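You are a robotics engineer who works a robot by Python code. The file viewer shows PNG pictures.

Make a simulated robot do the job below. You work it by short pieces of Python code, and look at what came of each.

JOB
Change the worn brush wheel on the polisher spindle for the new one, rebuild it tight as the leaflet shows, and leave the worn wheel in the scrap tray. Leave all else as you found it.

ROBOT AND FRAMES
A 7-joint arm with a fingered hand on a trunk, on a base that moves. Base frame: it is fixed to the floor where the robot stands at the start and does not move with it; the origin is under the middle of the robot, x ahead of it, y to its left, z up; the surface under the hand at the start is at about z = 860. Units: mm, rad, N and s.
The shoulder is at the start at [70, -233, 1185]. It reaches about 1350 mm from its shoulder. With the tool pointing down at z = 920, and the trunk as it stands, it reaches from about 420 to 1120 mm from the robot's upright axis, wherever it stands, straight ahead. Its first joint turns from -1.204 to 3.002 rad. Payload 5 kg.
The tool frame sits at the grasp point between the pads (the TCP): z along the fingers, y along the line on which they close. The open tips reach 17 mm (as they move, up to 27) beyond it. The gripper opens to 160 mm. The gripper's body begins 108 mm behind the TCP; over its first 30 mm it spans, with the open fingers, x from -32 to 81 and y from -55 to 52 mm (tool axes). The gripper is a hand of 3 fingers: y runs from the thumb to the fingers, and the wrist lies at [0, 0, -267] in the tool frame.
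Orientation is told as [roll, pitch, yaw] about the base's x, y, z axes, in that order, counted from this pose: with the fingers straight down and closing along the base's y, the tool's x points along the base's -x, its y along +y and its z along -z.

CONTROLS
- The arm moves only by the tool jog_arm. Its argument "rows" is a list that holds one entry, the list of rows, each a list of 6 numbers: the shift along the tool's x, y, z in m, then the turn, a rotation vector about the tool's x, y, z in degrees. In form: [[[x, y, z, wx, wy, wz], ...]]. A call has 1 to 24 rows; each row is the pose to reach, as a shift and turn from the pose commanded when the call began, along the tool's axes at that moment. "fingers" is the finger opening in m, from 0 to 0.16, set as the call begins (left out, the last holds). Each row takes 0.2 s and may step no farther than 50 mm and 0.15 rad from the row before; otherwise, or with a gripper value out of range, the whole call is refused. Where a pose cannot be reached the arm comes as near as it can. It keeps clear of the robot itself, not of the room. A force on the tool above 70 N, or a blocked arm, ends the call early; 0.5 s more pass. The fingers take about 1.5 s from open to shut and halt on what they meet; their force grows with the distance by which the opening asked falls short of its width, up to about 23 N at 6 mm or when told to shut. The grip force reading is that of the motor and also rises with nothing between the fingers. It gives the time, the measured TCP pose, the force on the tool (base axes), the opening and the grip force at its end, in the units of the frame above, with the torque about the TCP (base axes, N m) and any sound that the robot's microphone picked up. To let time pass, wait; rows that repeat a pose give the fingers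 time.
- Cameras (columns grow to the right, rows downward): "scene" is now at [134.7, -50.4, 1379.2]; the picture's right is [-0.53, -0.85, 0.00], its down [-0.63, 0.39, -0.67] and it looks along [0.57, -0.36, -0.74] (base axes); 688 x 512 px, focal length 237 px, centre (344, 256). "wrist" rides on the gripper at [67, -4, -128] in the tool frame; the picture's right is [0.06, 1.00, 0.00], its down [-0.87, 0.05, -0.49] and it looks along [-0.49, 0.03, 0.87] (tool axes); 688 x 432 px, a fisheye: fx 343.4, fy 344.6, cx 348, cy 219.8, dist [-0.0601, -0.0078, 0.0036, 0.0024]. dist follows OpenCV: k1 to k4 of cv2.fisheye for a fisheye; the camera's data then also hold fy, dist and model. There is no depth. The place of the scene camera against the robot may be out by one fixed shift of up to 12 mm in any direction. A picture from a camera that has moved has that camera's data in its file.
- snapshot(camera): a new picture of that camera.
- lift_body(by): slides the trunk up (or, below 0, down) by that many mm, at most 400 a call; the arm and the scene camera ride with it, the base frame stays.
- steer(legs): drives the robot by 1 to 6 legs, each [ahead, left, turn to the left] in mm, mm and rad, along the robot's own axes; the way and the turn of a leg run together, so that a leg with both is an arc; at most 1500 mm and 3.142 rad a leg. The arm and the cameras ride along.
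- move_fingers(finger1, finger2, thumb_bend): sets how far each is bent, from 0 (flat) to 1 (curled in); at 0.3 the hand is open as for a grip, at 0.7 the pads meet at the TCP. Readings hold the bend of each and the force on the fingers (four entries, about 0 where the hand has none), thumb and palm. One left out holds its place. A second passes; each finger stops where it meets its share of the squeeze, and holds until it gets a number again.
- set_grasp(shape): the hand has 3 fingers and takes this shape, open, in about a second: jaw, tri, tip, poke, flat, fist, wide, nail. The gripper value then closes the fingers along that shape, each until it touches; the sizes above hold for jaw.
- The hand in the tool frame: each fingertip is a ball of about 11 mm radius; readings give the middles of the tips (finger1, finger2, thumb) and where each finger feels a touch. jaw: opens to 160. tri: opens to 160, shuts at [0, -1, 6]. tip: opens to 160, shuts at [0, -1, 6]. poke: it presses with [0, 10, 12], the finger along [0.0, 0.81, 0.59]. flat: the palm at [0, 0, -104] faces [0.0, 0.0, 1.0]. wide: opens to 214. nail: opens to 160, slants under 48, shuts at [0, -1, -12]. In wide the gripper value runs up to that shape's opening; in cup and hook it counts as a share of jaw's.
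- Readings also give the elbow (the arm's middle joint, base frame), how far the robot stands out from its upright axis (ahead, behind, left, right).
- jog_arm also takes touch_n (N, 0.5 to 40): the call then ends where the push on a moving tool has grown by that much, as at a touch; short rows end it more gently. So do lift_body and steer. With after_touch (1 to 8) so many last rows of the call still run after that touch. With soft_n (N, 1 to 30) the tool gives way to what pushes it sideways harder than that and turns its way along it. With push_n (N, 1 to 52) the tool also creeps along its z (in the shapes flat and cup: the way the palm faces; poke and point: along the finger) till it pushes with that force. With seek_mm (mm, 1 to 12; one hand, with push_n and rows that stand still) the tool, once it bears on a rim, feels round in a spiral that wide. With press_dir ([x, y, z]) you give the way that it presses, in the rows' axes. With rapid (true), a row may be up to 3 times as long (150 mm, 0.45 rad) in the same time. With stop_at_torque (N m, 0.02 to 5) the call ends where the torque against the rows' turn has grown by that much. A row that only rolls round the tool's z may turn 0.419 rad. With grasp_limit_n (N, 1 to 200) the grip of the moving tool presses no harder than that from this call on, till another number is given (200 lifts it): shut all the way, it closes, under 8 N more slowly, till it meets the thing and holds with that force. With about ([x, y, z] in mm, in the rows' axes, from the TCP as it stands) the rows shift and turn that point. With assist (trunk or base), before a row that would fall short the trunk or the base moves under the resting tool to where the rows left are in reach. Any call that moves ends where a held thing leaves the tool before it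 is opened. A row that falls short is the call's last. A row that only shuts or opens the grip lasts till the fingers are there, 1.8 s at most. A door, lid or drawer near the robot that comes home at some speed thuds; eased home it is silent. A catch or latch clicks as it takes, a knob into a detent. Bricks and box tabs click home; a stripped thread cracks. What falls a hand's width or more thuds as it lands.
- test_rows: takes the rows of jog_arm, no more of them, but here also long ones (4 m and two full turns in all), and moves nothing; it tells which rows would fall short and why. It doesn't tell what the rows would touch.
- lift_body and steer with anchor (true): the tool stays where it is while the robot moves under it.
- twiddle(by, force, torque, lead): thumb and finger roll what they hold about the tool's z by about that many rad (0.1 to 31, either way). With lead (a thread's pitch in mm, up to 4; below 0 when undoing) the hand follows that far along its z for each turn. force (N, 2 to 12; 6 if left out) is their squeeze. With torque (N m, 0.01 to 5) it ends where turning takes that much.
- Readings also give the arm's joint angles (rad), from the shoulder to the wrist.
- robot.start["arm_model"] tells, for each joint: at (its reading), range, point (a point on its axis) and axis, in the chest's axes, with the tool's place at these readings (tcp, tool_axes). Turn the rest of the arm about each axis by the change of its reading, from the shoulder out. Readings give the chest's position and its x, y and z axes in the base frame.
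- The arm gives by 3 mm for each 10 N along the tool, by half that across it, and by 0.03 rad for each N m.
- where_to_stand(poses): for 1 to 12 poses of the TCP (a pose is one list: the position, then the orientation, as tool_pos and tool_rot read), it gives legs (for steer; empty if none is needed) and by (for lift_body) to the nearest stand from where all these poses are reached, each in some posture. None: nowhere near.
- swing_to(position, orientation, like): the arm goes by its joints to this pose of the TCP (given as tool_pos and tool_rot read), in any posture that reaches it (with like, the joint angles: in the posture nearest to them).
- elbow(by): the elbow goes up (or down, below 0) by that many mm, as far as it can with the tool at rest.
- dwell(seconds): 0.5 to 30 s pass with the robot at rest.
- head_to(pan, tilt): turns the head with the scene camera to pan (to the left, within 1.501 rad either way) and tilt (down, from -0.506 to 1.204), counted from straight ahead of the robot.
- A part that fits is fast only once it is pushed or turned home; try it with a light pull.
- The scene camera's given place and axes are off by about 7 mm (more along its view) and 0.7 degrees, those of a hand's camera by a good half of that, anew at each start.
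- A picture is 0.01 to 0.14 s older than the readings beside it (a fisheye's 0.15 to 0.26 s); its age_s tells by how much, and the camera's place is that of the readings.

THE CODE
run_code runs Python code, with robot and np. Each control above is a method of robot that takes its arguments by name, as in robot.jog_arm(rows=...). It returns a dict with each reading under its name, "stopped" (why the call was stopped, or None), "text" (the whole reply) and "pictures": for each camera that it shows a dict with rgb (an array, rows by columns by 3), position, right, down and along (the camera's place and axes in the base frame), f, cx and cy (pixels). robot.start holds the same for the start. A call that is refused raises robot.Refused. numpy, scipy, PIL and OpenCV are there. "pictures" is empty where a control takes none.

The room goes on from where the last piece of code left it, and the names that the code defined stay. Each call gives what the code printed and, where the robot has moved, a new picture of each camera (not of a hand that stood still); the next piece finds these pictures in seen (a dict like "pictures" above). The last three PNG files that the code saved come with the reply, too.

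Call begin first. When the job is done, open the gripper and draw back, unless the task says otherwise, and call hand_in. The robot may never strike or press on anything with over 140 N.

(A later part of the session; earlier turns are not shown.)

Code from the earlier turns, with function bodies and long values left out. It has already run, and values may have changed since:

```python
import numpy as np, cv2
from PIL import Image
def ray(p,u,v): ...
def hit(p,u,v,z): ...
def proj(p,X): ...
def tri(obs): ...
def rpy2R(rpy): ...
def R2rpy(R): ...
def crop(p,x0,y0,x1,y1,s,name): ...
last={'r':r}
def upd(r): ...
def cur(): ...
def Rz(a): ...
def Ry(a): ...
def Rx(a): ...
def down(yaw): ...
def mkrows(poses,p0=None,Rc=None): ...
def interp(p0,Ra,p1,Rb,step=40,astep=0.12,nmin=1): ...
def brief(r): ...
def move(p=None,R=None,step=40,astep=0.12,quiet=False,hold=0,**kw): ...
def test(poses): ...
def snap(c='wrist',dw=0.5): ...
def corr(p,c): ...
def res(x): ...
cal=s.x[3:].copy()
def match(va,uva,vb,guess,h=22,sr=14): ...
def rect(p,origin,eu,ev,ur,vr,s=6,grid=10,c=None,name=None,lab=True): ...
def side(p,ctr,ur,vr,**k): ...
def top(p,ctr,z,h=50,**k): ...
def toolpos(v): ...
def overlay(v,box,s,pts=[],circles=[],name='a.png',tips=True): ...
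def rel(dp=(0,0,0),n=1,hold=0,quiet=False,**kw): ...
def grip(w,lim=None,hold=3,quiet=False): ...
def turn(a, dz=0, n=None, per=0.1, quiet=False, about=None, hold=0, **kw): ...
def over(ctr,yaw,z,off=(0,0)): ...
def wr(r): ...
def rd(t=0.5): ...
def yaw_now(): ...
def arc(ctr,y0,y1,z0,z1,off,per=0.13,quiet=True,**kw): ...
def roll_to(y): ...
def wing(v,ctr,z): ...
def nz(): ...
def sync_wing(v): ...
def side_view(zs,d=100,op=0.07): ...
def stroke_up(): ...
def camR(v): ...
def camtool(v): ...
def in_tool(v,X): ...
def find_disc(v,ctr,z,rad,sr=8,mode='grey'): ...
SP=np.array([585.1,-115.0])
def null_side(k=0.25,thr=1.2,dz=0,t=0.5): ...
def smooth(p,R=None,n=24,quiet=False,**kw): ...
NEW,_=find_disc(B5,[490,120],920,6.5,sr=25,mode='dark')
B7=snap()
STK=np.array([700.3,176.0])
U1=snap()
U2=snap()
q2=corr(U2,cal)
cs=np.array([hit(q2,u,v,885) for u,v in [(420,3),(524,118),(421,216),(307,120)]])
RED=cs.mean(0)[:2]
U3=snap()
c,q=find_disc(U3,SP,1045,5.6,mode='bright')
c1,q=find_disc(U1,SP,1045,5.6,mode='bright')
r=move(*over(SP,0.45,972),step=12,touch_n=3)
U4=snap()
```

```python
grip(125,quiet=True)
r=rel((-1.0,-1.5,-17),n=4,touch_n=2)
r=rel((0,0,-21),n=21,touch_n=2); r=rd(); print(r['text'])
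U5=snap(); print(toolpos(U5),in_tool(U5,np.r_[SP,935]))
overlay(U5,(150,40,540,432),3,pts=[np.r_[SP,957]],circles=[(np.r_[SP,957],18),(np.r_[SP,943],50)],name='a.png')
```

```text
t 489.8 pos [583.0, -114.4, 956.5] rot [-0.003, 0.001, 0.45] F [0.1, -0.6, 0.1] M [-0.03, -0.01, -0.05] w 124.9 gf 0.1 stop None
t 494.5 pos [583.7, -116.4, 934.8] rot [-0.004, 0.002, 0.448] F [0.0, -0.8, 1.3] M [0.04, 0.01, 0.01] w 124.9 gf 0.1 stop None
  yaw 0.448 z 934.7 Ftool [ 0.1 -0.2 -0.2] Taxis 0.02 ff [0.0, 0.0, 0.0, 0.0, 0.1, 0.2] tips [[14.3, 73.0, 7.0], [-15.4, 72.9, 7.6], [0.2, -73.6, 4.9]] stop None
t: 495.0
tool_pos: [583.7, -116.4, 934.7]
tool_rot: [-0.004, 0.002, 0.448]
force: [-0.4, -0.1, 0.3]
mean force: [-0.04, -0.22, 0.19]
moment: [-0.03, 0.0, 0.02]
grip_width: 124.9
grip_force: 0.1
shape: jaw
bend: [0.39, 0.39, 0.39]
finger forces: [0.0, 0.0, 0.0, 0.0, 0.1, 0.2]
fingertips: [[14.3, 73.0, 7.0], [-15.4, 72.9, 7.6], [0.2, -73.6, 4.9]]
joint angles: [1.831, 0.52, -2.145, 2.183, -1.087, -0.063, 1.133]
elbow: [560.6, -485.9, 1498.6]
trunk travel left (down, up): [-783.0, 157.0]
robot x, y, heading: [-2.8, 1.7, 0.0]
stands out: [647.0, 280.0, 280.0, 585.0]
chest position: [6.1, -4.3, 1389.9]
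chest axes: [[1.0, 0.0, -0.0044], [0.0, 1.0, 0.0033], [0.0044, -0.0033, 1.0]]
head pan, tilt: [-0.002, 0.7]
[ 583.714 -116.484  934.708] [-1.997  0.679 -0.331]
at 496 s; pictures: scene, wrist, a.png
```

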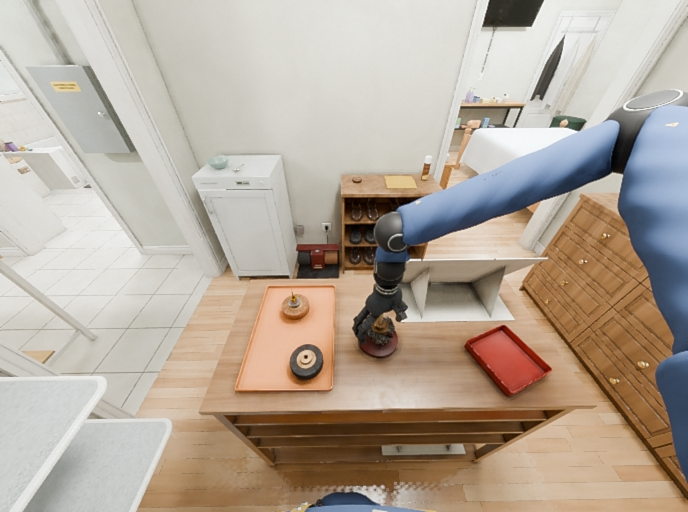

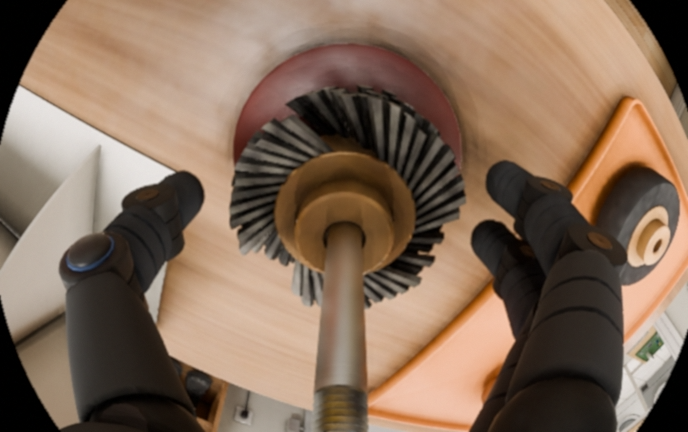

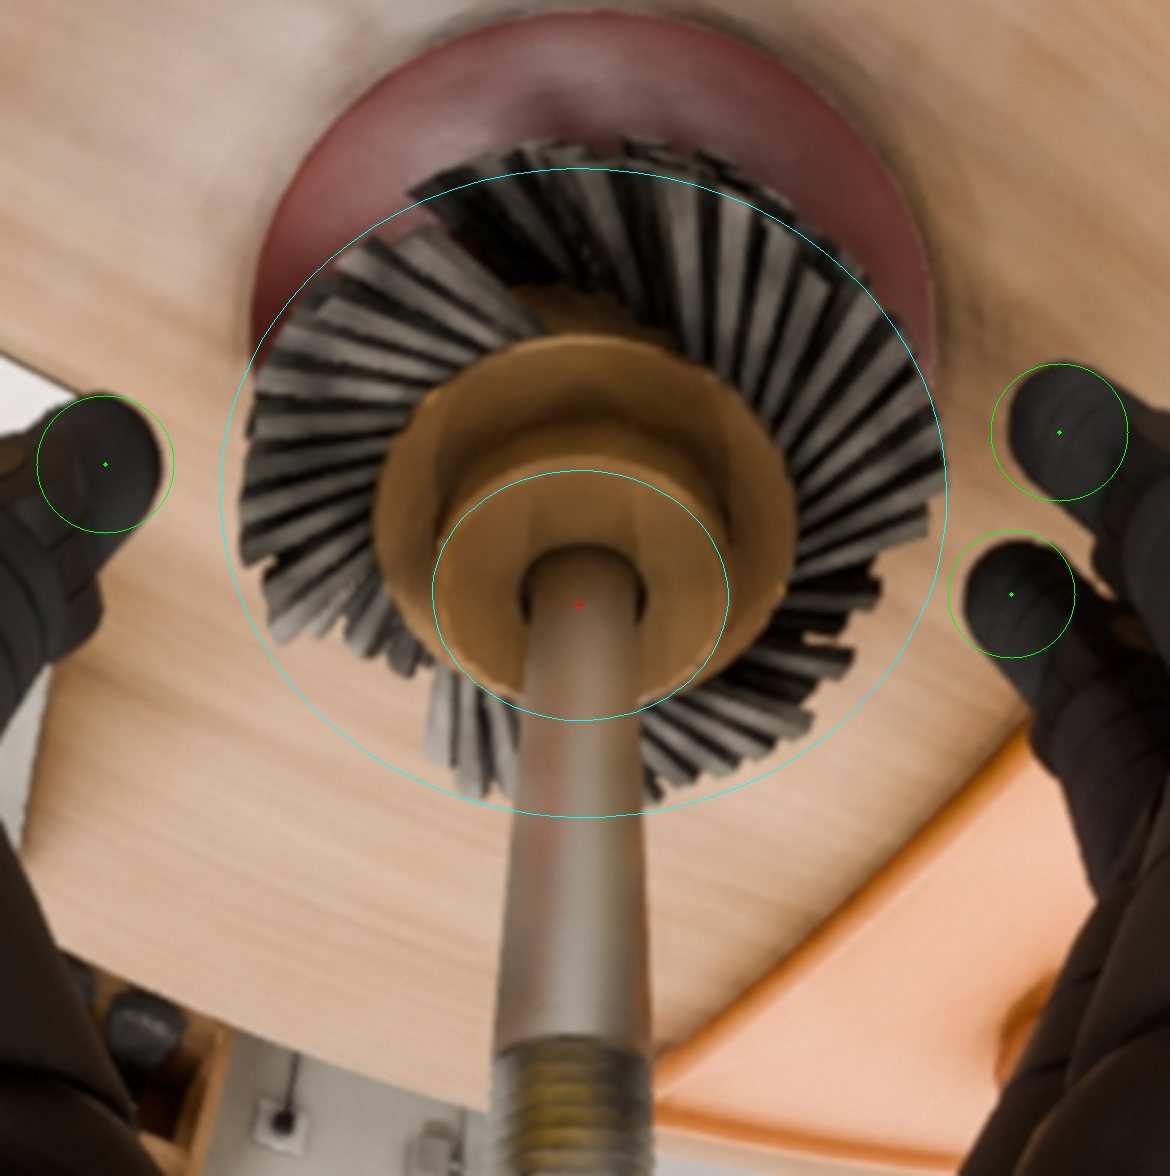

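```python
rel((0.7,0.5,2),quiet=True)
r=grip(0,18,hold=5); r=rd(1.5); print(r.get('touch'))
ZW0=r['tool_pos'][2]
def climb(ztop,dz=5.0,lim=7.5):
    while cur()[0][2]<ztop:
        r=rel(null_side(dz=dz),n=3,quiet=True); s_=r['stopped']; r=upd(robot.dwell(seconds=0.5))
        F=np.array(r['mean force']); print(r['tool_pos'],F,r['grip_width'],s_)
        if s_ or F[2]<-lim or np.hypot(*F[:2])>7: return False
    return True
ok=climb(960)
U6=snap()
```

```text
t 498.7 pos [584.4, -115.8, 935.0] rot [-0.006, 0.002, 0.448] F [0.0, -0.9, 0.5] M [0.01, -0.01, -0.01] w 90.0 gf 17.9 stop None
    [8.8, 8.3, 0.0, 0.1, 16.8, 0.1] [[15.5, 55.1, 6.2], [-15.5, 54.2, 6.4], [0.1, -58.0, 5.0]] [-0.02, 0.14, 0.05]
  yaw 0.448 z 935.0 Ftool [0.  0.5 0. ] Taxis 0.02 ff [8.9, 8.4, 0.0, 0.0, 16.7, 0.0] tips [[15.4, 54.0, 5.9], [-15.5, 54.2, 6.4], [0.1, -58.0, 5.0]] stop None
[[13.1, 47.0, 6.4], [-13.7, 47.0, 6.5], [-1.8, -50.3, 4.8]]
[584.2, -116.0, 940.0] [-0.08  0.01 -1.04] 89.9 None
[583.7, -114.2, 945.9] [-0.02  0.09 -1.09] 89.9 None
[584.3, -114.7, 953.1] [ 0.22 -0.04 -0.98] 89.9 None
[583.5, -115.4, 957.2] [-0.76  0.49 -1.34] 89.9 None
[584.3, -114.4, 962.4] [ 0.13 -0.46 -1.43] 89.9 None
at 508 s; pictures: scene, wrist
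```

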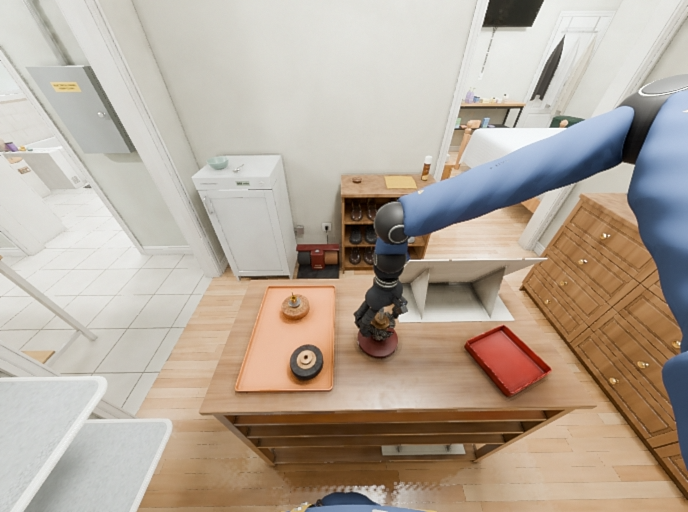

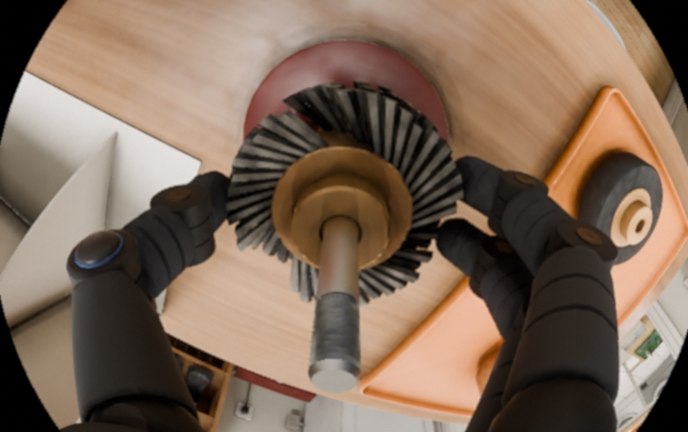

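```python
ok=climb(1097,dz=9)
if ok:
    smooth(cur()[0]+[0,0,10],n=3,quiet=True)
    test([([510,-300,1105],down(0.8)),(np.r_[RED,1000],down(1.16)),(np.r_[RED,900],down(1.16))])
    smooth([510,-300,1105],down(0.8),n=14)
    smooth(np.r_[RED,1000],down(1.16),n=16)
    smooth(np.r_[RED,935],down(1.16),n=8)
    U7=snap(); wr(U7['r'])
```

```text
[585.1, -114.3, 969.5] [ 0.18  0.   -0.7 ] 89.9 None
[584.1, -114.7, 980.4] [-0.5   0.17 -1.21] 89.9 None
[584.1, -115.6, 989.1] [-1.22 -0.03 -1.12] 89.9 None
[584.8, -114.7, 998.1] [ 0.1   0.4  -1.51] 89.9 None
[584.1, -114.6, 1006.1] [ 0.27  0.17 -1.4 ] 89.9 None
[583.4, -113.7, 1013.7] [ 0.3   0.17 -0.89] 89.9 None
[583.6, -113.2, 1023.8] [-0.1  -0.15 -1.02] 89.9 None
[581.7, -114.0, 1034.2] [ 0.03  0.07 -0.92] 89.5 None
[584.2, -114.4, 1042.3] [ 0.13  0.27 -0.88] 89.4 None
[584.9, -114.4, 1051.7] [-0.09  0.02 -1.04] 89.4 None
[584.0, -114.1, 1062.4] [-0.06 -0.37 -0.78] 89.4 None
[585.2, -115.1, 1068.3] [-0.01  0.01 -0.93] 89.4 None
[584.2, -113.5, 1079.5] [-0.92 -0.23 -0.29] 89.4 None
[584.9, -114.0, 1087.1] [ 0.07 -0.01 -1.42] 89.4 None
[584.7, -113.4, 1097.5] [ 0.12 -0.41 -1.19] 89.4 None
every row is in reach
fingertips at the last pose, as now bent (base frame): [[448.0, -499.0, 893.0], [460.0, -471.0, 893.0], [558.0, -530.0, 894.0]]
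t 534.5 pos [510.8, -302.0, 1104.4] rot [0.008, 0.0, 0.807] F [-0.2, 0.5, -1.5] M [-0.01, 0.03, 0.03] w 89.4 gf 18.1 stop None
t 538.2 pos [501.5, -506.2, 999.5] rot [-0.003, 0.001, 1.154] F [0.2, -0.2, -0.2] M [0.03, 0.01, 0.0] w 89.3 gf 18.4 stop None
t 540.2 pos [503.6, -504.2, 937.3] rot [0.002, 0.004, 1.163] F [-0.9, 0.4, -0.8] M [0.03, 0.01, -0.01] w 89.3 gf 17.6 stop None
  yaw 1.163 z 937.4 Ftool [-0.1 -0.2  0.9] Taxis 0.08 ff [8.8, 8.9, 0.0, 0.0, 17.0, 0.0] tips [[15.4, 54.0, 5.9], [-15.5, 54.2, 6.4], [-0.4, -57.8, 4.9]] stop None
at 541 s; pictures: scene, wrist
```

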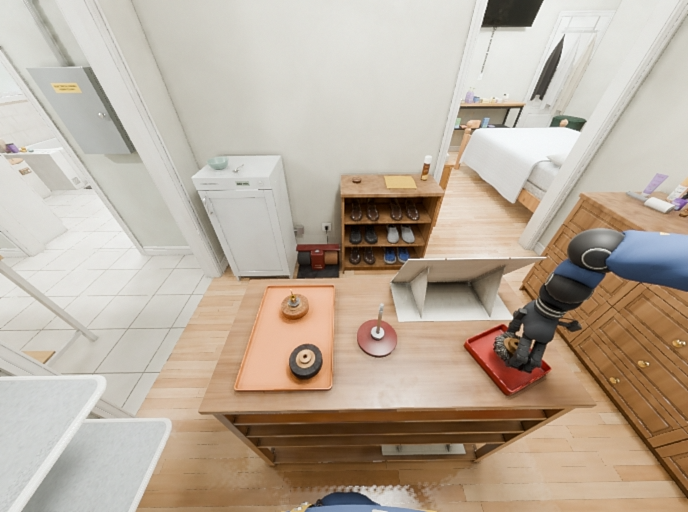

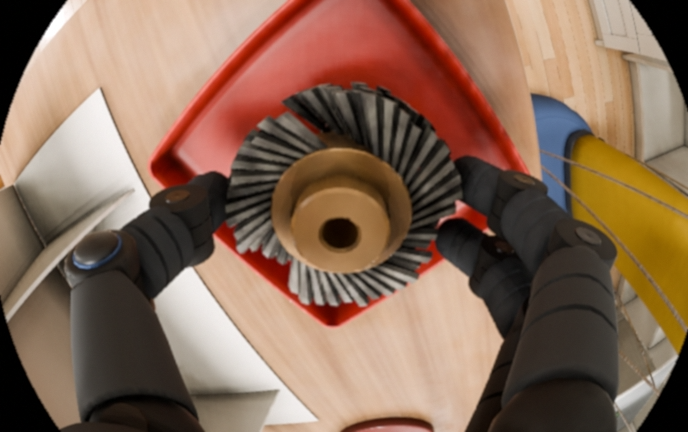

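```python
r=rel((0,0,-28),n=7,touch_n=2.5)
if not r['stopped']:
    r=rel((0,0,-16),n=16,touch_n=2.0)
r=rd()
if r['mean force'][2]<-0.6:
    r=rel((0,0,-1.0),quiet=True); r=rd()
print(r['tool_pos'],r['mean force'])
if r['tool_pos'][2]<905:
    grip(0,4,hold=3,quiet=True); grip(108,hold=4)
    U8=snap()
    r=rel((0,0,90),n=6)
```

```text
t 542.6 pos [501.7, -505.1, 908.4] rot [0.002, 0.004, 1.163] F [0.4, -0.4, -1.1] M [0.05, -0.01, 0.01] w 89.3 gf 17.4 stop None
t 545.2 pos [504.9, -504.5, 900.7] rot [0.0, 0.002, 1.163] F [0.7, 1.1, -0.7] M [-0.03, 0.03, -0.02] w 89.1 gf 17.9 stop stopped in row 11: the force on the tool changed by as much as was asked; the commanded pose now lies on the row's line, as far along as the tool got
  yaw 1.163 z 900.7 Ftool [-0.2  0.3  0.6] Taxis -0.11 ff [9.0, 8.9, 0.1, 0.0, 17.0, 0.0] tips [[15.4, 54.0, 5.9], [-15.5, 54.2, 6.4], [-0.4, -57.8, 4.9]] stop None
[504.9, -504.4, 900.7] [-0.23, 0.33, -0.58]
t 548.7 pos [504.9, -504.4, 901.0] rot [0.0, 0.004, 1.163] F [0.6, -0.4, -1.3] M [0.02, -0.02, 0.0] w 104.5 gf 0.0 stop None
    [0.0, 0.1, 0.0, 0.0, 0.0, 0.1] [[14.8, 64.7, 7.7], [-15.1, 64.3, 7.1], [-0.8, -65.5, 5.0]] [-0.24, 0.1, -0.04]
t 550.9 pos [503.0, -503.4, 993.5] rot [0.0, 0.002, 1.163] F [-0.3, -0.4, -0.4] M [-0.02, 0.03, -0.01] w 104.5 gf 0.0 stop None
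at 551 s; pictures: scene, wrist
```

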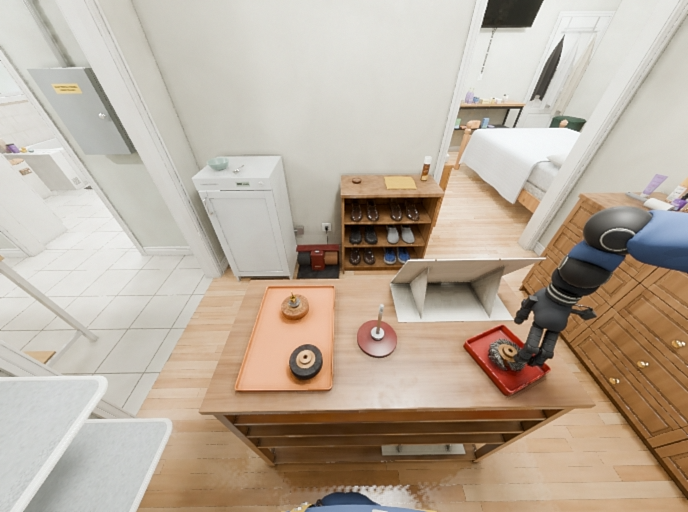

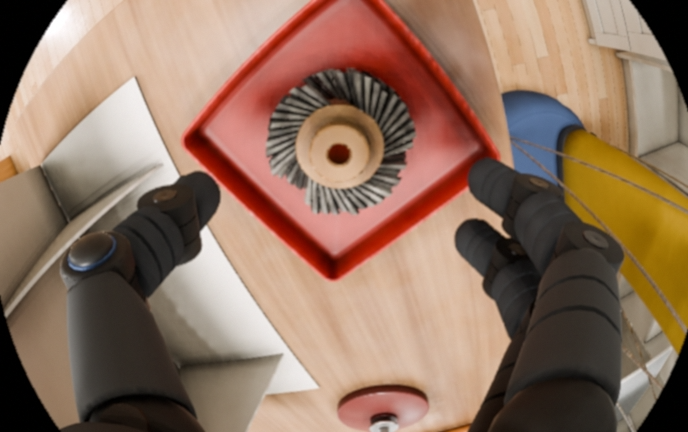

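```python
move([510,-330,1100],down(1.2),fingers=0.07,quiet=True)
A5,=side_view([905],d=110)
side(A5,SP,(-75,75),(850,1060),s=6,name='a.png'); print(A5['position'])
side(A5,SP,(-35,35),(865,925),s=14,name='b.png')
```

```text
[ 503.3 -347.8  944.3]
at 562 s; pictures: scene, wrist, a.png, b.png
```

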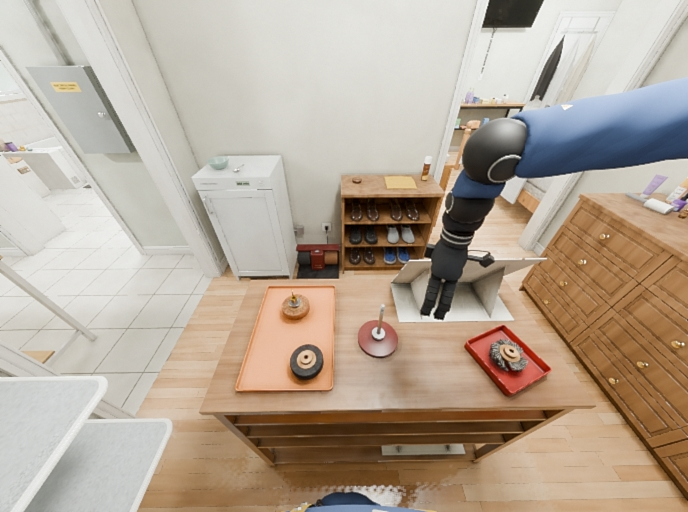

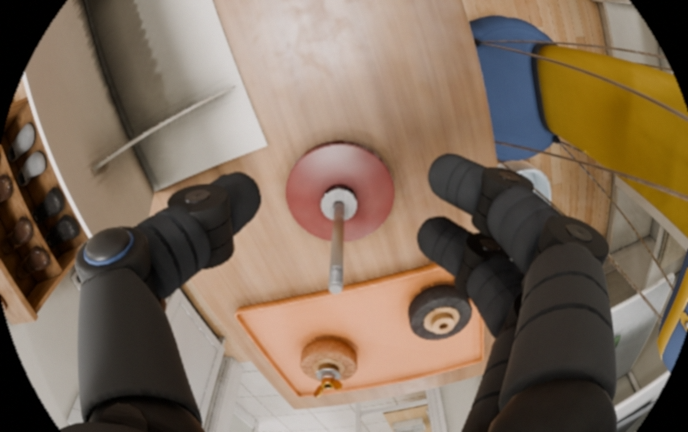

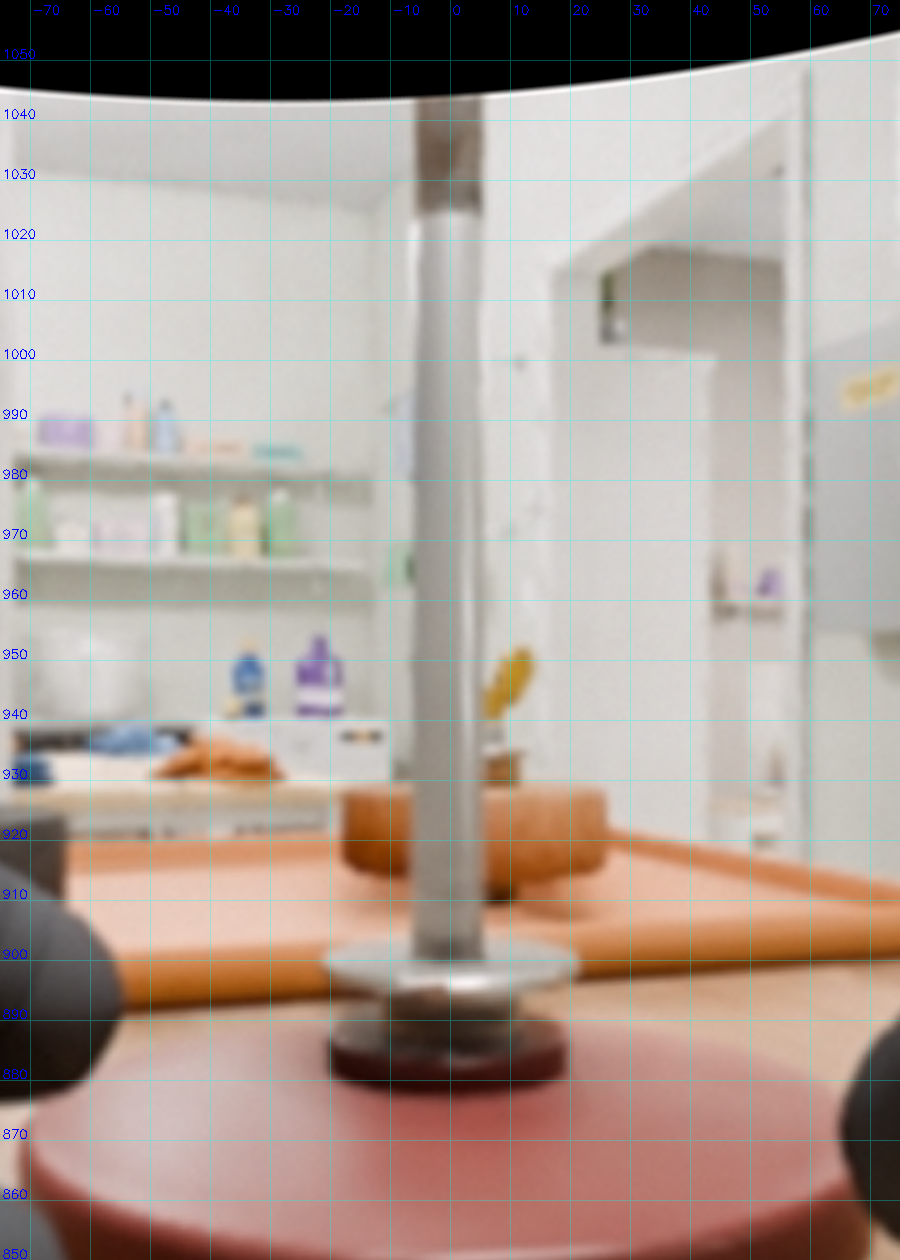

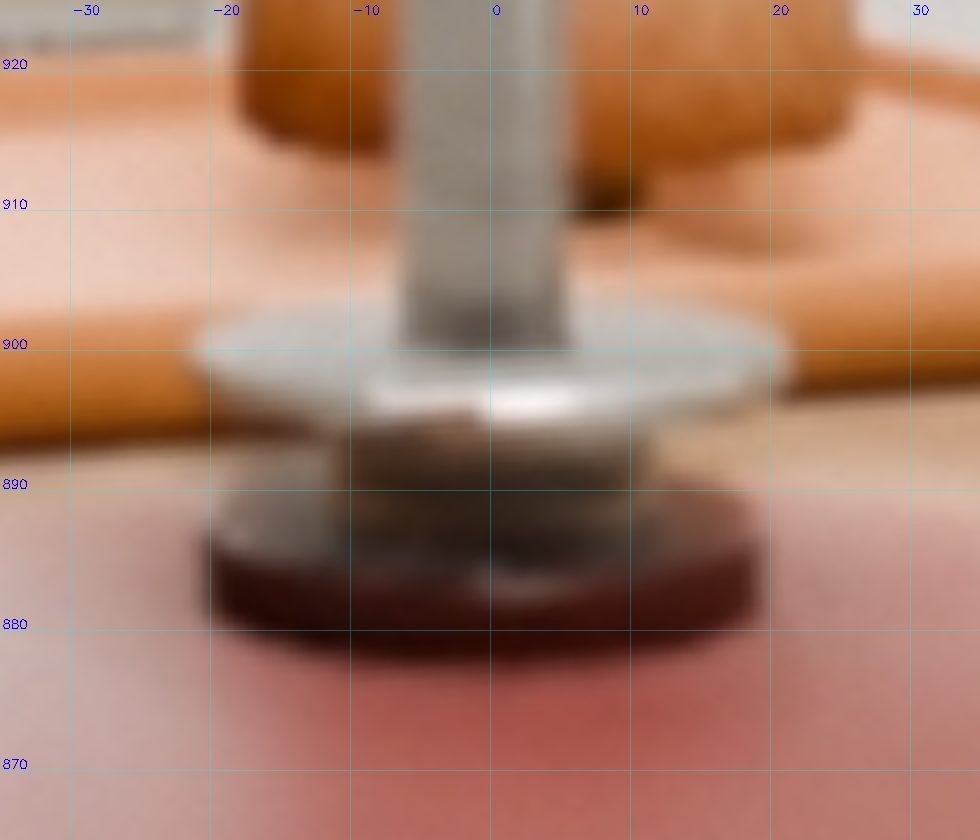

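```python
YW=0.448
def find_tip(v,ctr,z=1045.3):
    return find_disc(v,ctr,z,5.4,sr=6,mode='grey')
move(*over(SP,YW,1110),quiet=True)
tl=[];cs=[]
for z in (1075,1060,1050):
    move(*over(SP,YW,z),quiet=True,step=15); v=snap(); c,q=find_tip(v,SP); print(c,q); cs.append(c); tl.append(top(v,SP,1045.3,15,s=14,grid=5))
Image.fromarray(np.hstack(tl)).save('b.png')
move(*over(SP,YW,1100),quiet=True)
move(*over(NEW,YW,1080),quiet=True,fingers=0.12)
move(*over(NEW,YW,970),quiet=True)
V1=snap(); c,q=find_disc(V1,NEW,920,7,sr=10,mode='dark'); print(c,q)
overlay(V1,(200,40,490,300),4,pts=[np.r_[c,920]],circles=[(np.r_[c,920],18),(np.r_[c,906],50)],name='a.png')
```

```text
[ 584.6 -115.5] 40.02938461303711
[ 583.433 -114.333] 32.82248306274414
[ 585.1 -114. ] 36.07110595703125
[496.167 112.   ] 72.20941162109375
at 574 s; pictures: scene, wrist, b.png, a.png
```

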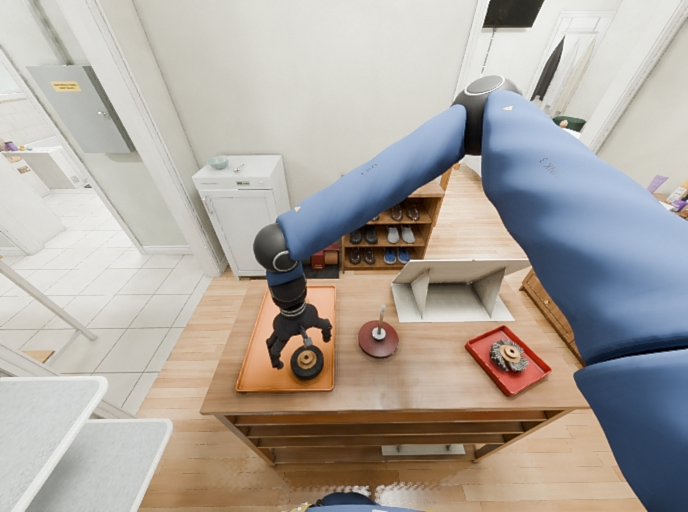

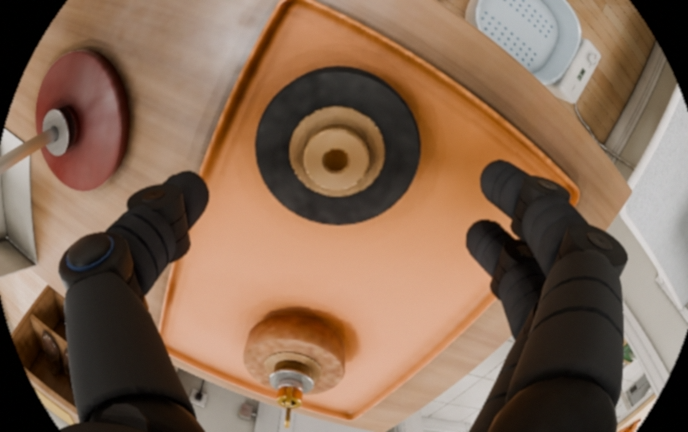

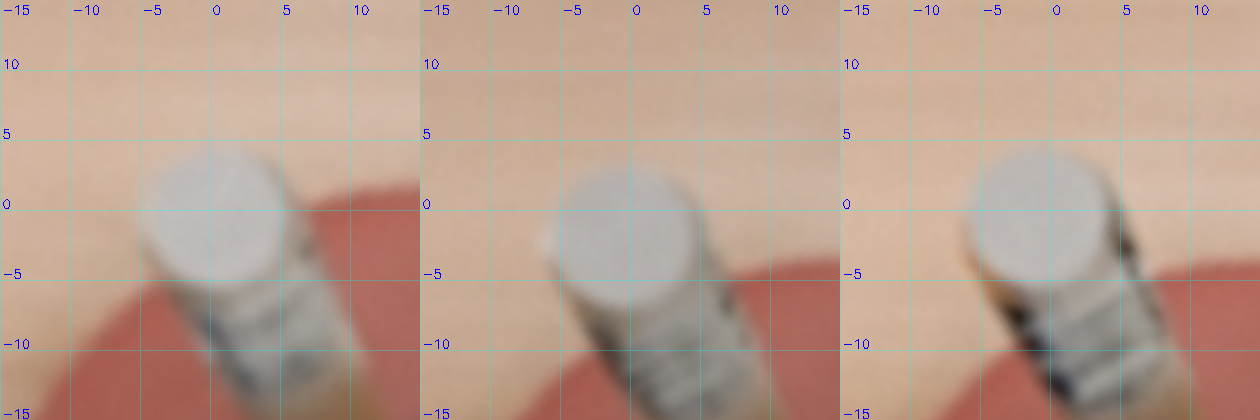

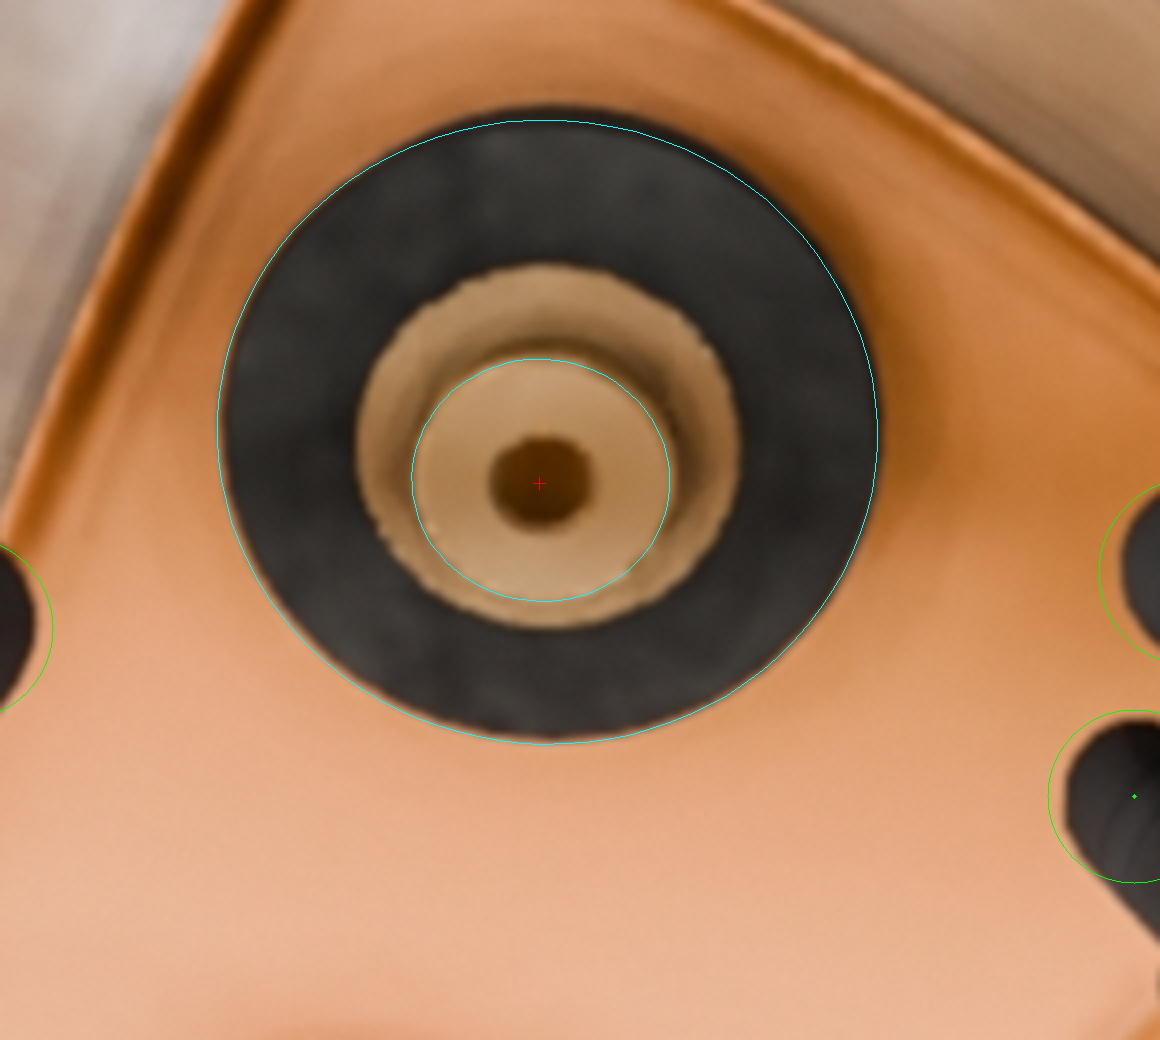

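```python
SP=np.array([584.3,-114.6]); NEW=np.array([496.0,112.3])
r=move(*over(NEW,YW,901,(0,-1.5)),step=10,touch_n=3)
V2=snap(); c,q=find_disc(V2,NEW,920,7.2,sr=6,mode='dark'); t=in_tool(V2,np.r_[c,920]); print(c,t)
if abs(t[0])>1.0 or abs(t[1]+1.5)>2:
    rel(V2['tR']@np.array([t[0],t[1]+1.5,0]),quiet=True)
    V2=snap(); c,q=find_disc(V2,NEW,920,7.2,sr=6,mode='dark'); t=in_tool(V2,np.r_[c,920]); print(c,t)
r=grip(0,18,hold=5); r=rd(1.5); print(r.get('touch'))
V3=snap(); c,q=find_disc(V3,NEW,920,7.2,sr=6,mode='dark'); HOLE=in_tool(V3,np.r_[c,920]); print(c,HOLE,toolpos(V3))
r=rel((0,0,30),n=6); rd()
V4=snap()
Image.fromarray(np.hstack([cv2.resize(v['rgb'][60:330,200:490],None,fx=3,fy=3,interpolation=cv2.INTER_CUBIC) for v in (V3,V4)])).save('a.png')
```

```text
t 576.9 pos [496.4, 114.4, 900.5] rot [-0.005, 0.002, 0.449] F [0.2, 0.6, 0.0] M [0.03, 0.0, 0.03] w 116.8 gf 0.1 stop None
[497.333 112.133] [  1.078  -2.166 -21.073]
[496.5 111.8] [ -0.858  -0.856 -20.357]
t 580.6 pos [493.8, 111.6, 900.1] rot [-0.005, 0.002, 0.449] F [0.5, -0.6, 0.6] M [-0.02, -0.02, 0.02] w 89.4 gf 17.7 stop None
    [8.3, 9.1, 0.0, 0.0, 17.3, 0.0] [[14.5, 54.0, 6.0], [-15.0, 54.3, 6.2], [-0.5, -59.5, 4.4]] [-0.07, -0.04, 0.02]
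  yaw 0.449 z 900.1 Ftool [ 0.3 -0.  -0. ] Taxis 0.07 ff [8.2, 9.2, 0.0, 0.0, 17.3, 0.1] tips [[14.5, 54.0, 6.0], [-15.0, 54.3, 6.2], [-0.5, -59.5, 4.4]] stop None
[[13.4, 45.7, 6.0], [-13.2, 45.8, 6.5], [-2.0, -49.7, 4.9]]
[497.    110.967] [ -1.039  -1.795 -20.357] [494.626 111.788 899.906]
t 584.1 pos [494.8, 110.2, 930.6] rot [-0.003, 0.0, 0.449] F [0.1, -0.6, -0.7] M [0.0, 0.01, -0.02] w 89.1 gf 18.2 stop None
  yaw 0.449 z 930.2 Ftool [0.3 0.2 1.2] Taxis 0.11 ff [8.2, 9.3, 0.0, 0.0, 17.2, 0.1] tips [[14.5, 54.0, 6.0], [-15.0, 54.3, 6.2], [-0.5, -59.5, 4.4]] stop None
at 585 s; pictures: scene, wrist, a.png
```

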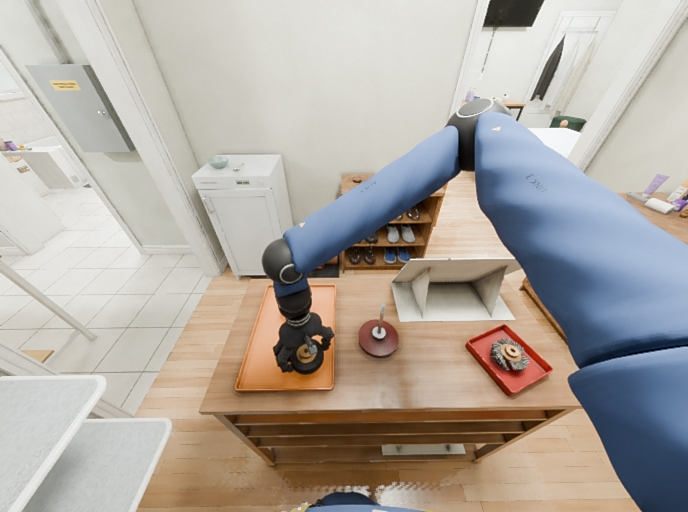

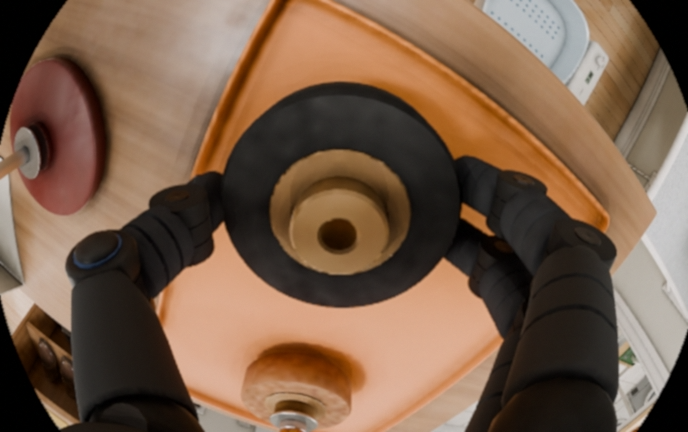

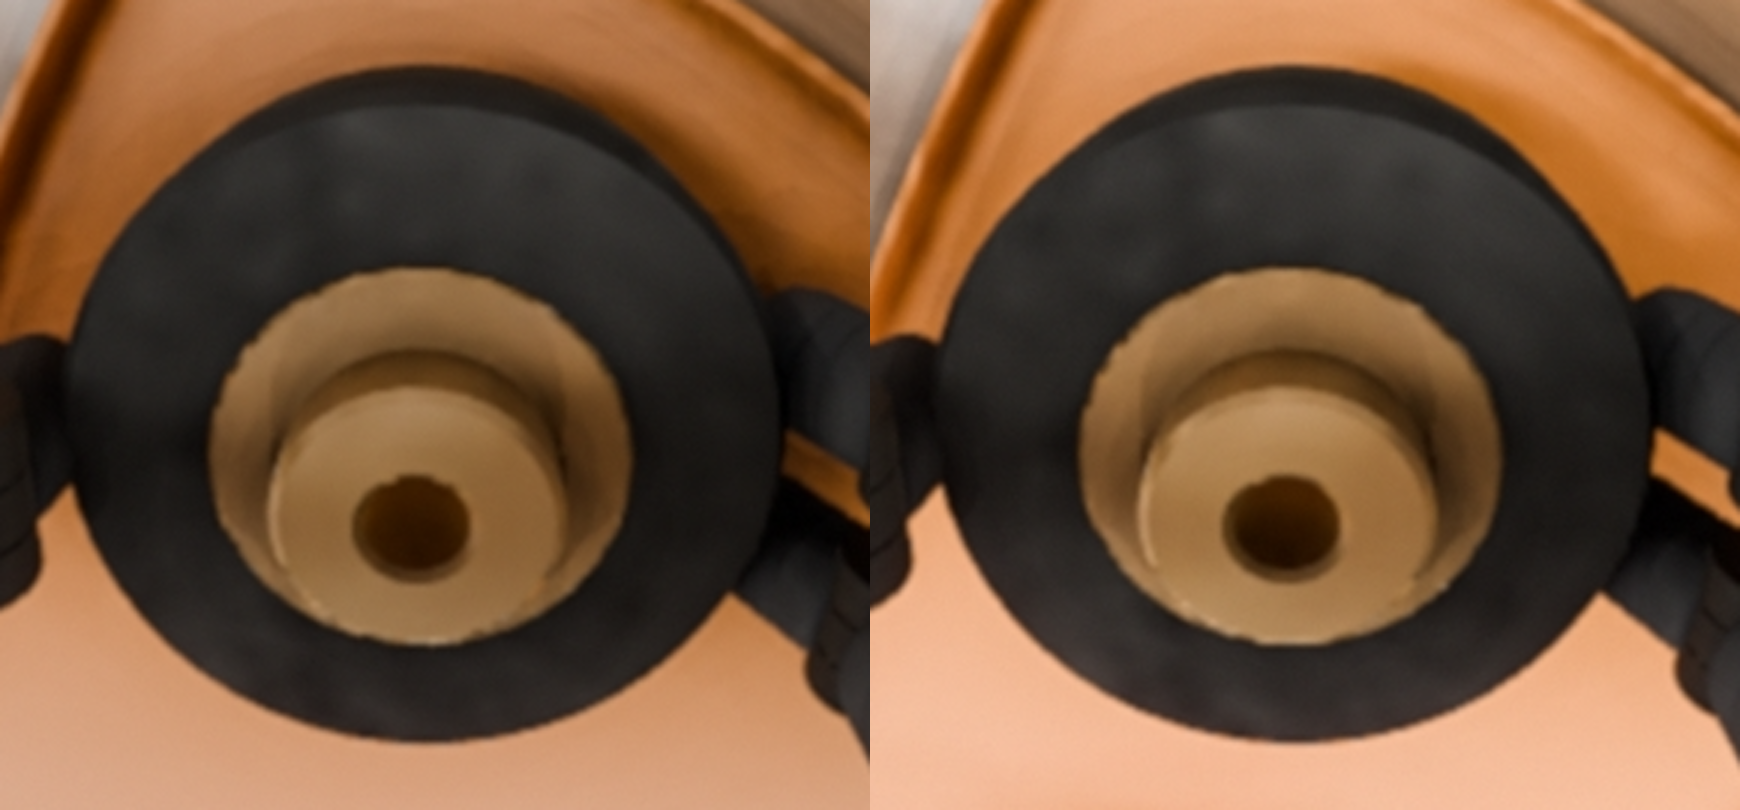

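```python
smooth([495,111,1100],n=12,quiet=True)
TG=np.array([582.7,-114.0])
smooth(np.r_[TG,1098],down(YW),n=14,quiet=True)
def settle(TG,z,tol=0.9,tries=4):
    for i in range(tries):
        v=snap(); p=toolpos(v); e=np.r_[TG,z]-p; print('  at',p,v['r']['tool_rot'])
        if np.hypot(*e[:2])<tol and abs(e[2])<2.5: break
        e[:2]*=0.8; rel(e,quiet=True)
    return v
v=settle(TG,1088)
r=rel((0,0,-16),n=16,touch_n=2.5); r=rd()
```

```text
at [ 582.013 -114.549 1095.731] [-0.001, 0.0, 0.45]
  at [ 582.863 -113.449 1089.281] [-0.001, 0.0, 0.45]
t 596.2 pos [581.8, -114.2, 1079.4] rot [0.007, -0.001, 0.45] F [0.2, 0.8, -0.5] M [0.01, 0.01, 0.01] w 89.2 gf 17.9 stop stopped in row 13: the force on the tool changed by as much as was asked; the commanded pose now lies on the row's line, as far along as the tool got
  yaw 0.450 z 1079.3 Ftool [-0.2 -0.5  1.3] Taxis 0.01 ff [8.4, 9.6, 0.0, 0.0, 17.5, 0.0] tips [[14.5, 54.0, 6.0], [-15.0, 54.3, 6.2], [-0.5, -59.5, 4.4]] stop None
at 597 s; pictures: scene, wrist
```

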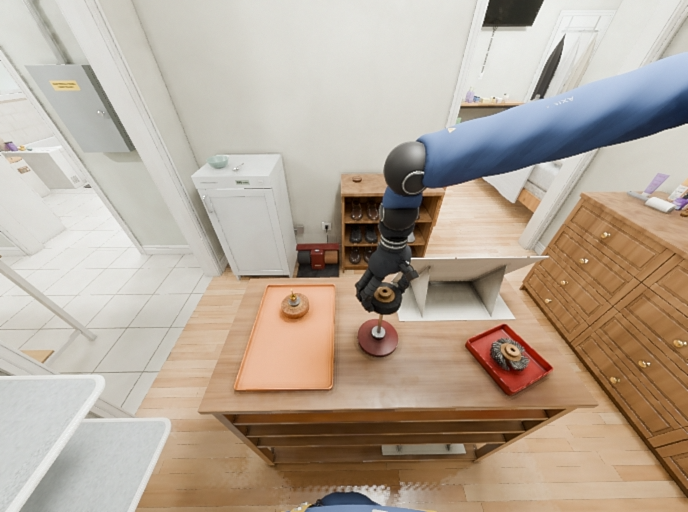

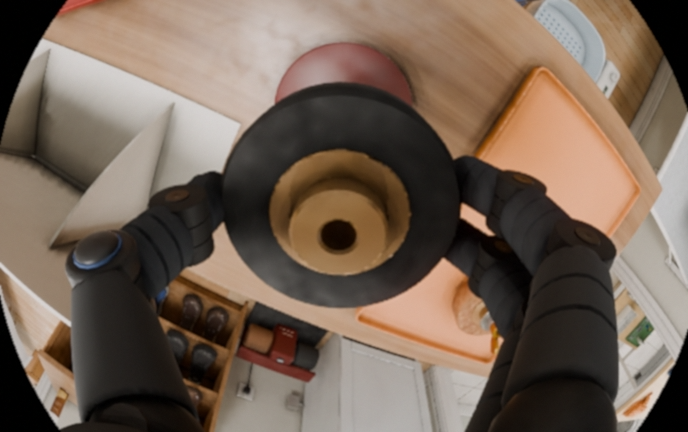

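```python
for i in range(6):
    r=rel(null_side(k=0.4,thr=0.8,dz=-1.2),quiet=True); r=upd(robot.dwell(seconds=0.6)); F=np.array(r['mean force']); print(r['tool_pos'],r['tool_rot'],F,r['moment'])
    if F[2]>4: break
```

```text
[582.1, -114.2, 1077.8] [0.004, -0.002, 0.45] [ 0.59 -2.04 -0.6 ] [-0.13, -0.02, -0.01]
[583.8, -112.5, 1077.7] [0.006, -0.003, 0.45] [ 0.1  -0.71 -0.88] [0.0, -0.03, 0.0]
[582.5, -114.1, 1075.8] [0.008, -0.003, 0.45] [ 0.22  0.01 -1.17] [-0.01, -0.02, -0.02]
[582.7, -114.2, 1075.2] [0.008, -0.003, 0.45] [ 0.08 -0.02 -1.28] [0.0, -0.01, 0.01]
[582.5, -114.8, 1073.2] [0.008, -0.003, 0.45] [ 0.23  0.22 -1.18] [-0.04, 0.03, 0.0]
[581.8, -114.0, 1070.7] [0.008, -0.003, 0.45] [ 0.04  0.1  -0.94] [-0.01, -0.02, 0.02]
at 603 s; pictures: scene, wrist
```

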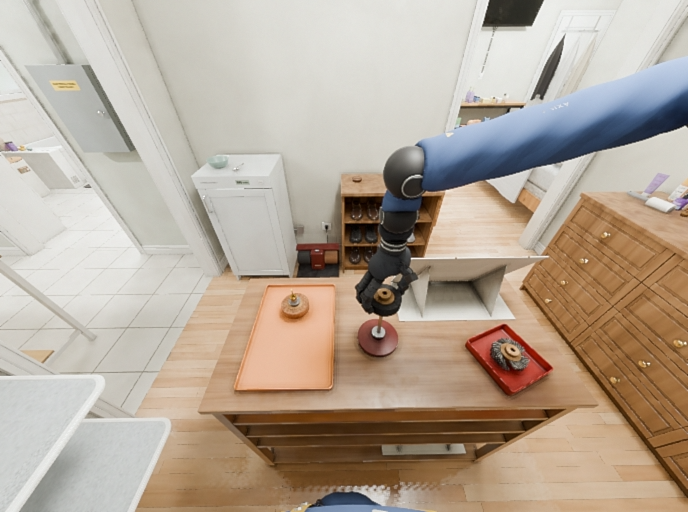

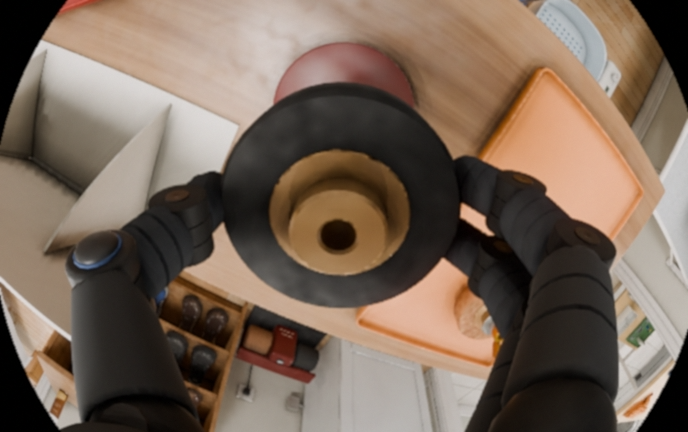

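```python
def sink(zbot,dz=7.0,lim=3.0,pr=True):
    while cur()[0][2]>zbot+0.7:
        d=min(dz,cur()[0][2]-zbot)
        r=rel(null_side(dz=-d),n=3,quiet=True); s_=r['stopped']; r=upd(robot.dwell(seconds=0.5))
        F=np.array(r['mean force'])
        if pr: print(r['tool_pos'],r['tool_rot'][:2],F,s_)
        if s_ or F[2]>lim or np.hypot(*F[:2])>6: return False
    return True
ok=sink(946)
if ok:
    r=rel((0,0,-16),n=16,touch_n=2.5); r=rd()
V5=snap()
```

```text
[583.6, -115.0, 1065.1] [0.006, -0.003] [-0.12 -0.26 -1.26] None
[582.0, -113.8, 1056.9] [0.006, -0.003] [ 0.43 -1.11 -0.46] None
[582.8, -114.4, 1049.8] [0.006, -0.003] [-1.66 -2.12 -0.69] None
[582.7, -115.0, 1044.0] [0.008, -0.003] [ 0.02  0.26 -1.03] None
[582.9, -114.5, 1036.7] [0.008, -0.003] [ 0.28  0.24 -0.93] None
[583.0, -111.8, 1028.9] [0.008, -0.003] [-1.14  0.19 -0.97] None
[582.5, -114.5, 1022.6] [0.008, -0.003] [ 0.   -0.45 -1.07] None
[583.6, -114.7, 1016.1] [0.008, -0.003] [ 0.    0.35 -0.81] None
[582.8, -113.7, 1008.4] [0.008, -0.003] [ 0.18  0.08 -0.93] None
[582.8, -114.5, 1000.3] [0.008, -0.003] [-0.05 -0.01 -0.89] None
[583.3, -116.1, 993.9] [0.006, -0.004] [-1.55  0.36 -0.79] None
[583.1, -113.8, 988.0] [0.006, -0.003] [-0.71 -0.39 -1.14] None
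[581.7, -114.0, 981.7] [0.006, -0.004] [ 0.69 -0.33 -1.45] None
[582.3, -114.8, 973.5] [0.008, -0.003] [-0.23 -0.02 -1.09] None
[582.2, -115.3, 966.2] [0.008, -0.003] [-0.35  0.21 -1.18] None
[580.6, -114.9, 958.7] [0.008, -0.004] [-0.02  0.01 -1.26] None
[581.9, -113.6, 954.0] [0.006, -0.003] [ 0.11 -0.29 -1.19] None
[581.8, -114.5, 947.6] [0.008, -0.003] [-0.17 -0.25 -1.47] None
[581.6, -114.6, 942.6] [0.008, -0.004] [-0.43 -0.14 -1.15] None
t 633.1 pos [582.3, -115.4, 936.6] rot [0.008, -0.003, 0.45] F [0.1, 0.1, -0.7] M [0.01, -0.02, -0.02] w 89.3 gf 18.4 stop stopped in row 11: the force on the tool changed by as much as was asked; the commanded pose now lies on the row's line, as far along as the tool got
  yaw 0.450 z 936.6 Ftool [0.4 0.1 0.2] Taxis -0.01 ff [8.6, 9.7, 0.0, 0.0, 17.5, 0.0] tips [[15.0, 53.4, 5.8], [-14.7, 54.0, 6.7], [-0.5, -59.5, 4.4]] stop None
at 636 s; pictures: scene, wrist
```

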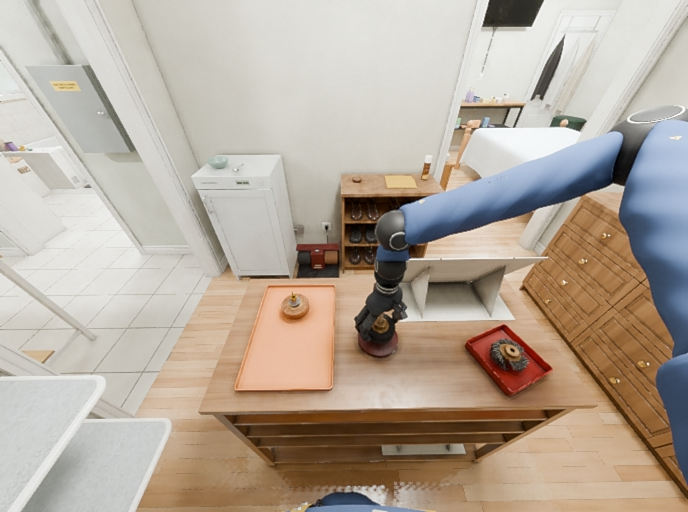

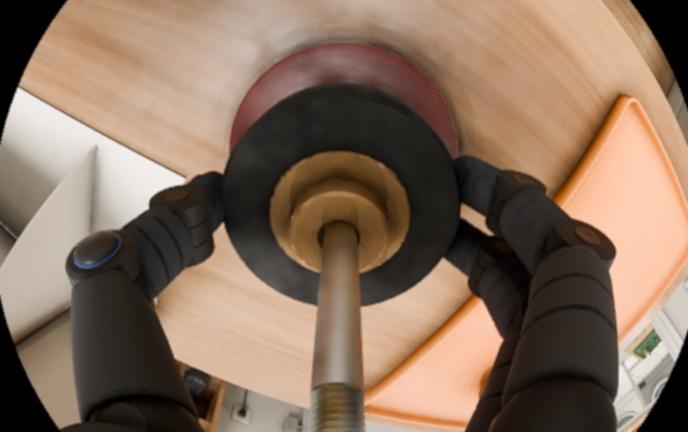

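```python
grip(0,4,hold=3,quiet=True); grip(120,hold=4,quiet=True)
r=rel((0,0,130),n=8,quiet=True)
cs=[]
for z in (1060,1070,1080):
    move(*over(SP,YW,z),quiet=True,step=15); v=snap(); c,q=find_tip(v,SP); print(c,q); cs.append(c)
V6=v
move(*over(SP,YW,1110),quiet=True)
move(*over(STK,YW,1080),quiet=True)
move(*over(STK,YW,990),quiet=True)
V7=snap(); c,q=find_disc(V7,STK,954,6.5,sr=8,mode='dark'); print(c,q)
r=move(*over(STK,YW,899.5,(0,-1.5)),step=10,touch_n=3)
V8=snap()
Image.fromarray(np.hstack([cv2.resize(v['rgb'][60:390,190:490],None,fx=3,fy=3,interpolation=cv2.INTER_CUBIC) for v in (B7,V8)])).save('a.png')
print(toolpos(V8),find_disc(V8,STK,954,6.5,sr=8,mode='dark'),find_disc(B7,STK,954,6.5,sr=8,mode='dark'))
```

```text
[ 584.133 -114.1  ] 49.25031661987305
[ 584.133 -115.767] 56.81450271606445
[ 582.8   -114.433] 75.83114624023438
[697.633 174.333] 65.57595825195312
t 653.4 pos [696.8, 175.9, 899.8] rot [0.001, 0.002, 0.454] F [-0.1, -0.4, -0.9] M [-0.01, 0.03, 0.02] w 116.6 gf 0.1 stop None
[697.026 176.577 899.919] (array([694.467, 173.167]), 60.86848068237305) (array([696.133, 172.833]), 69.30484008789062)
at 654 s; pictures: scene, wrist, a.png
```

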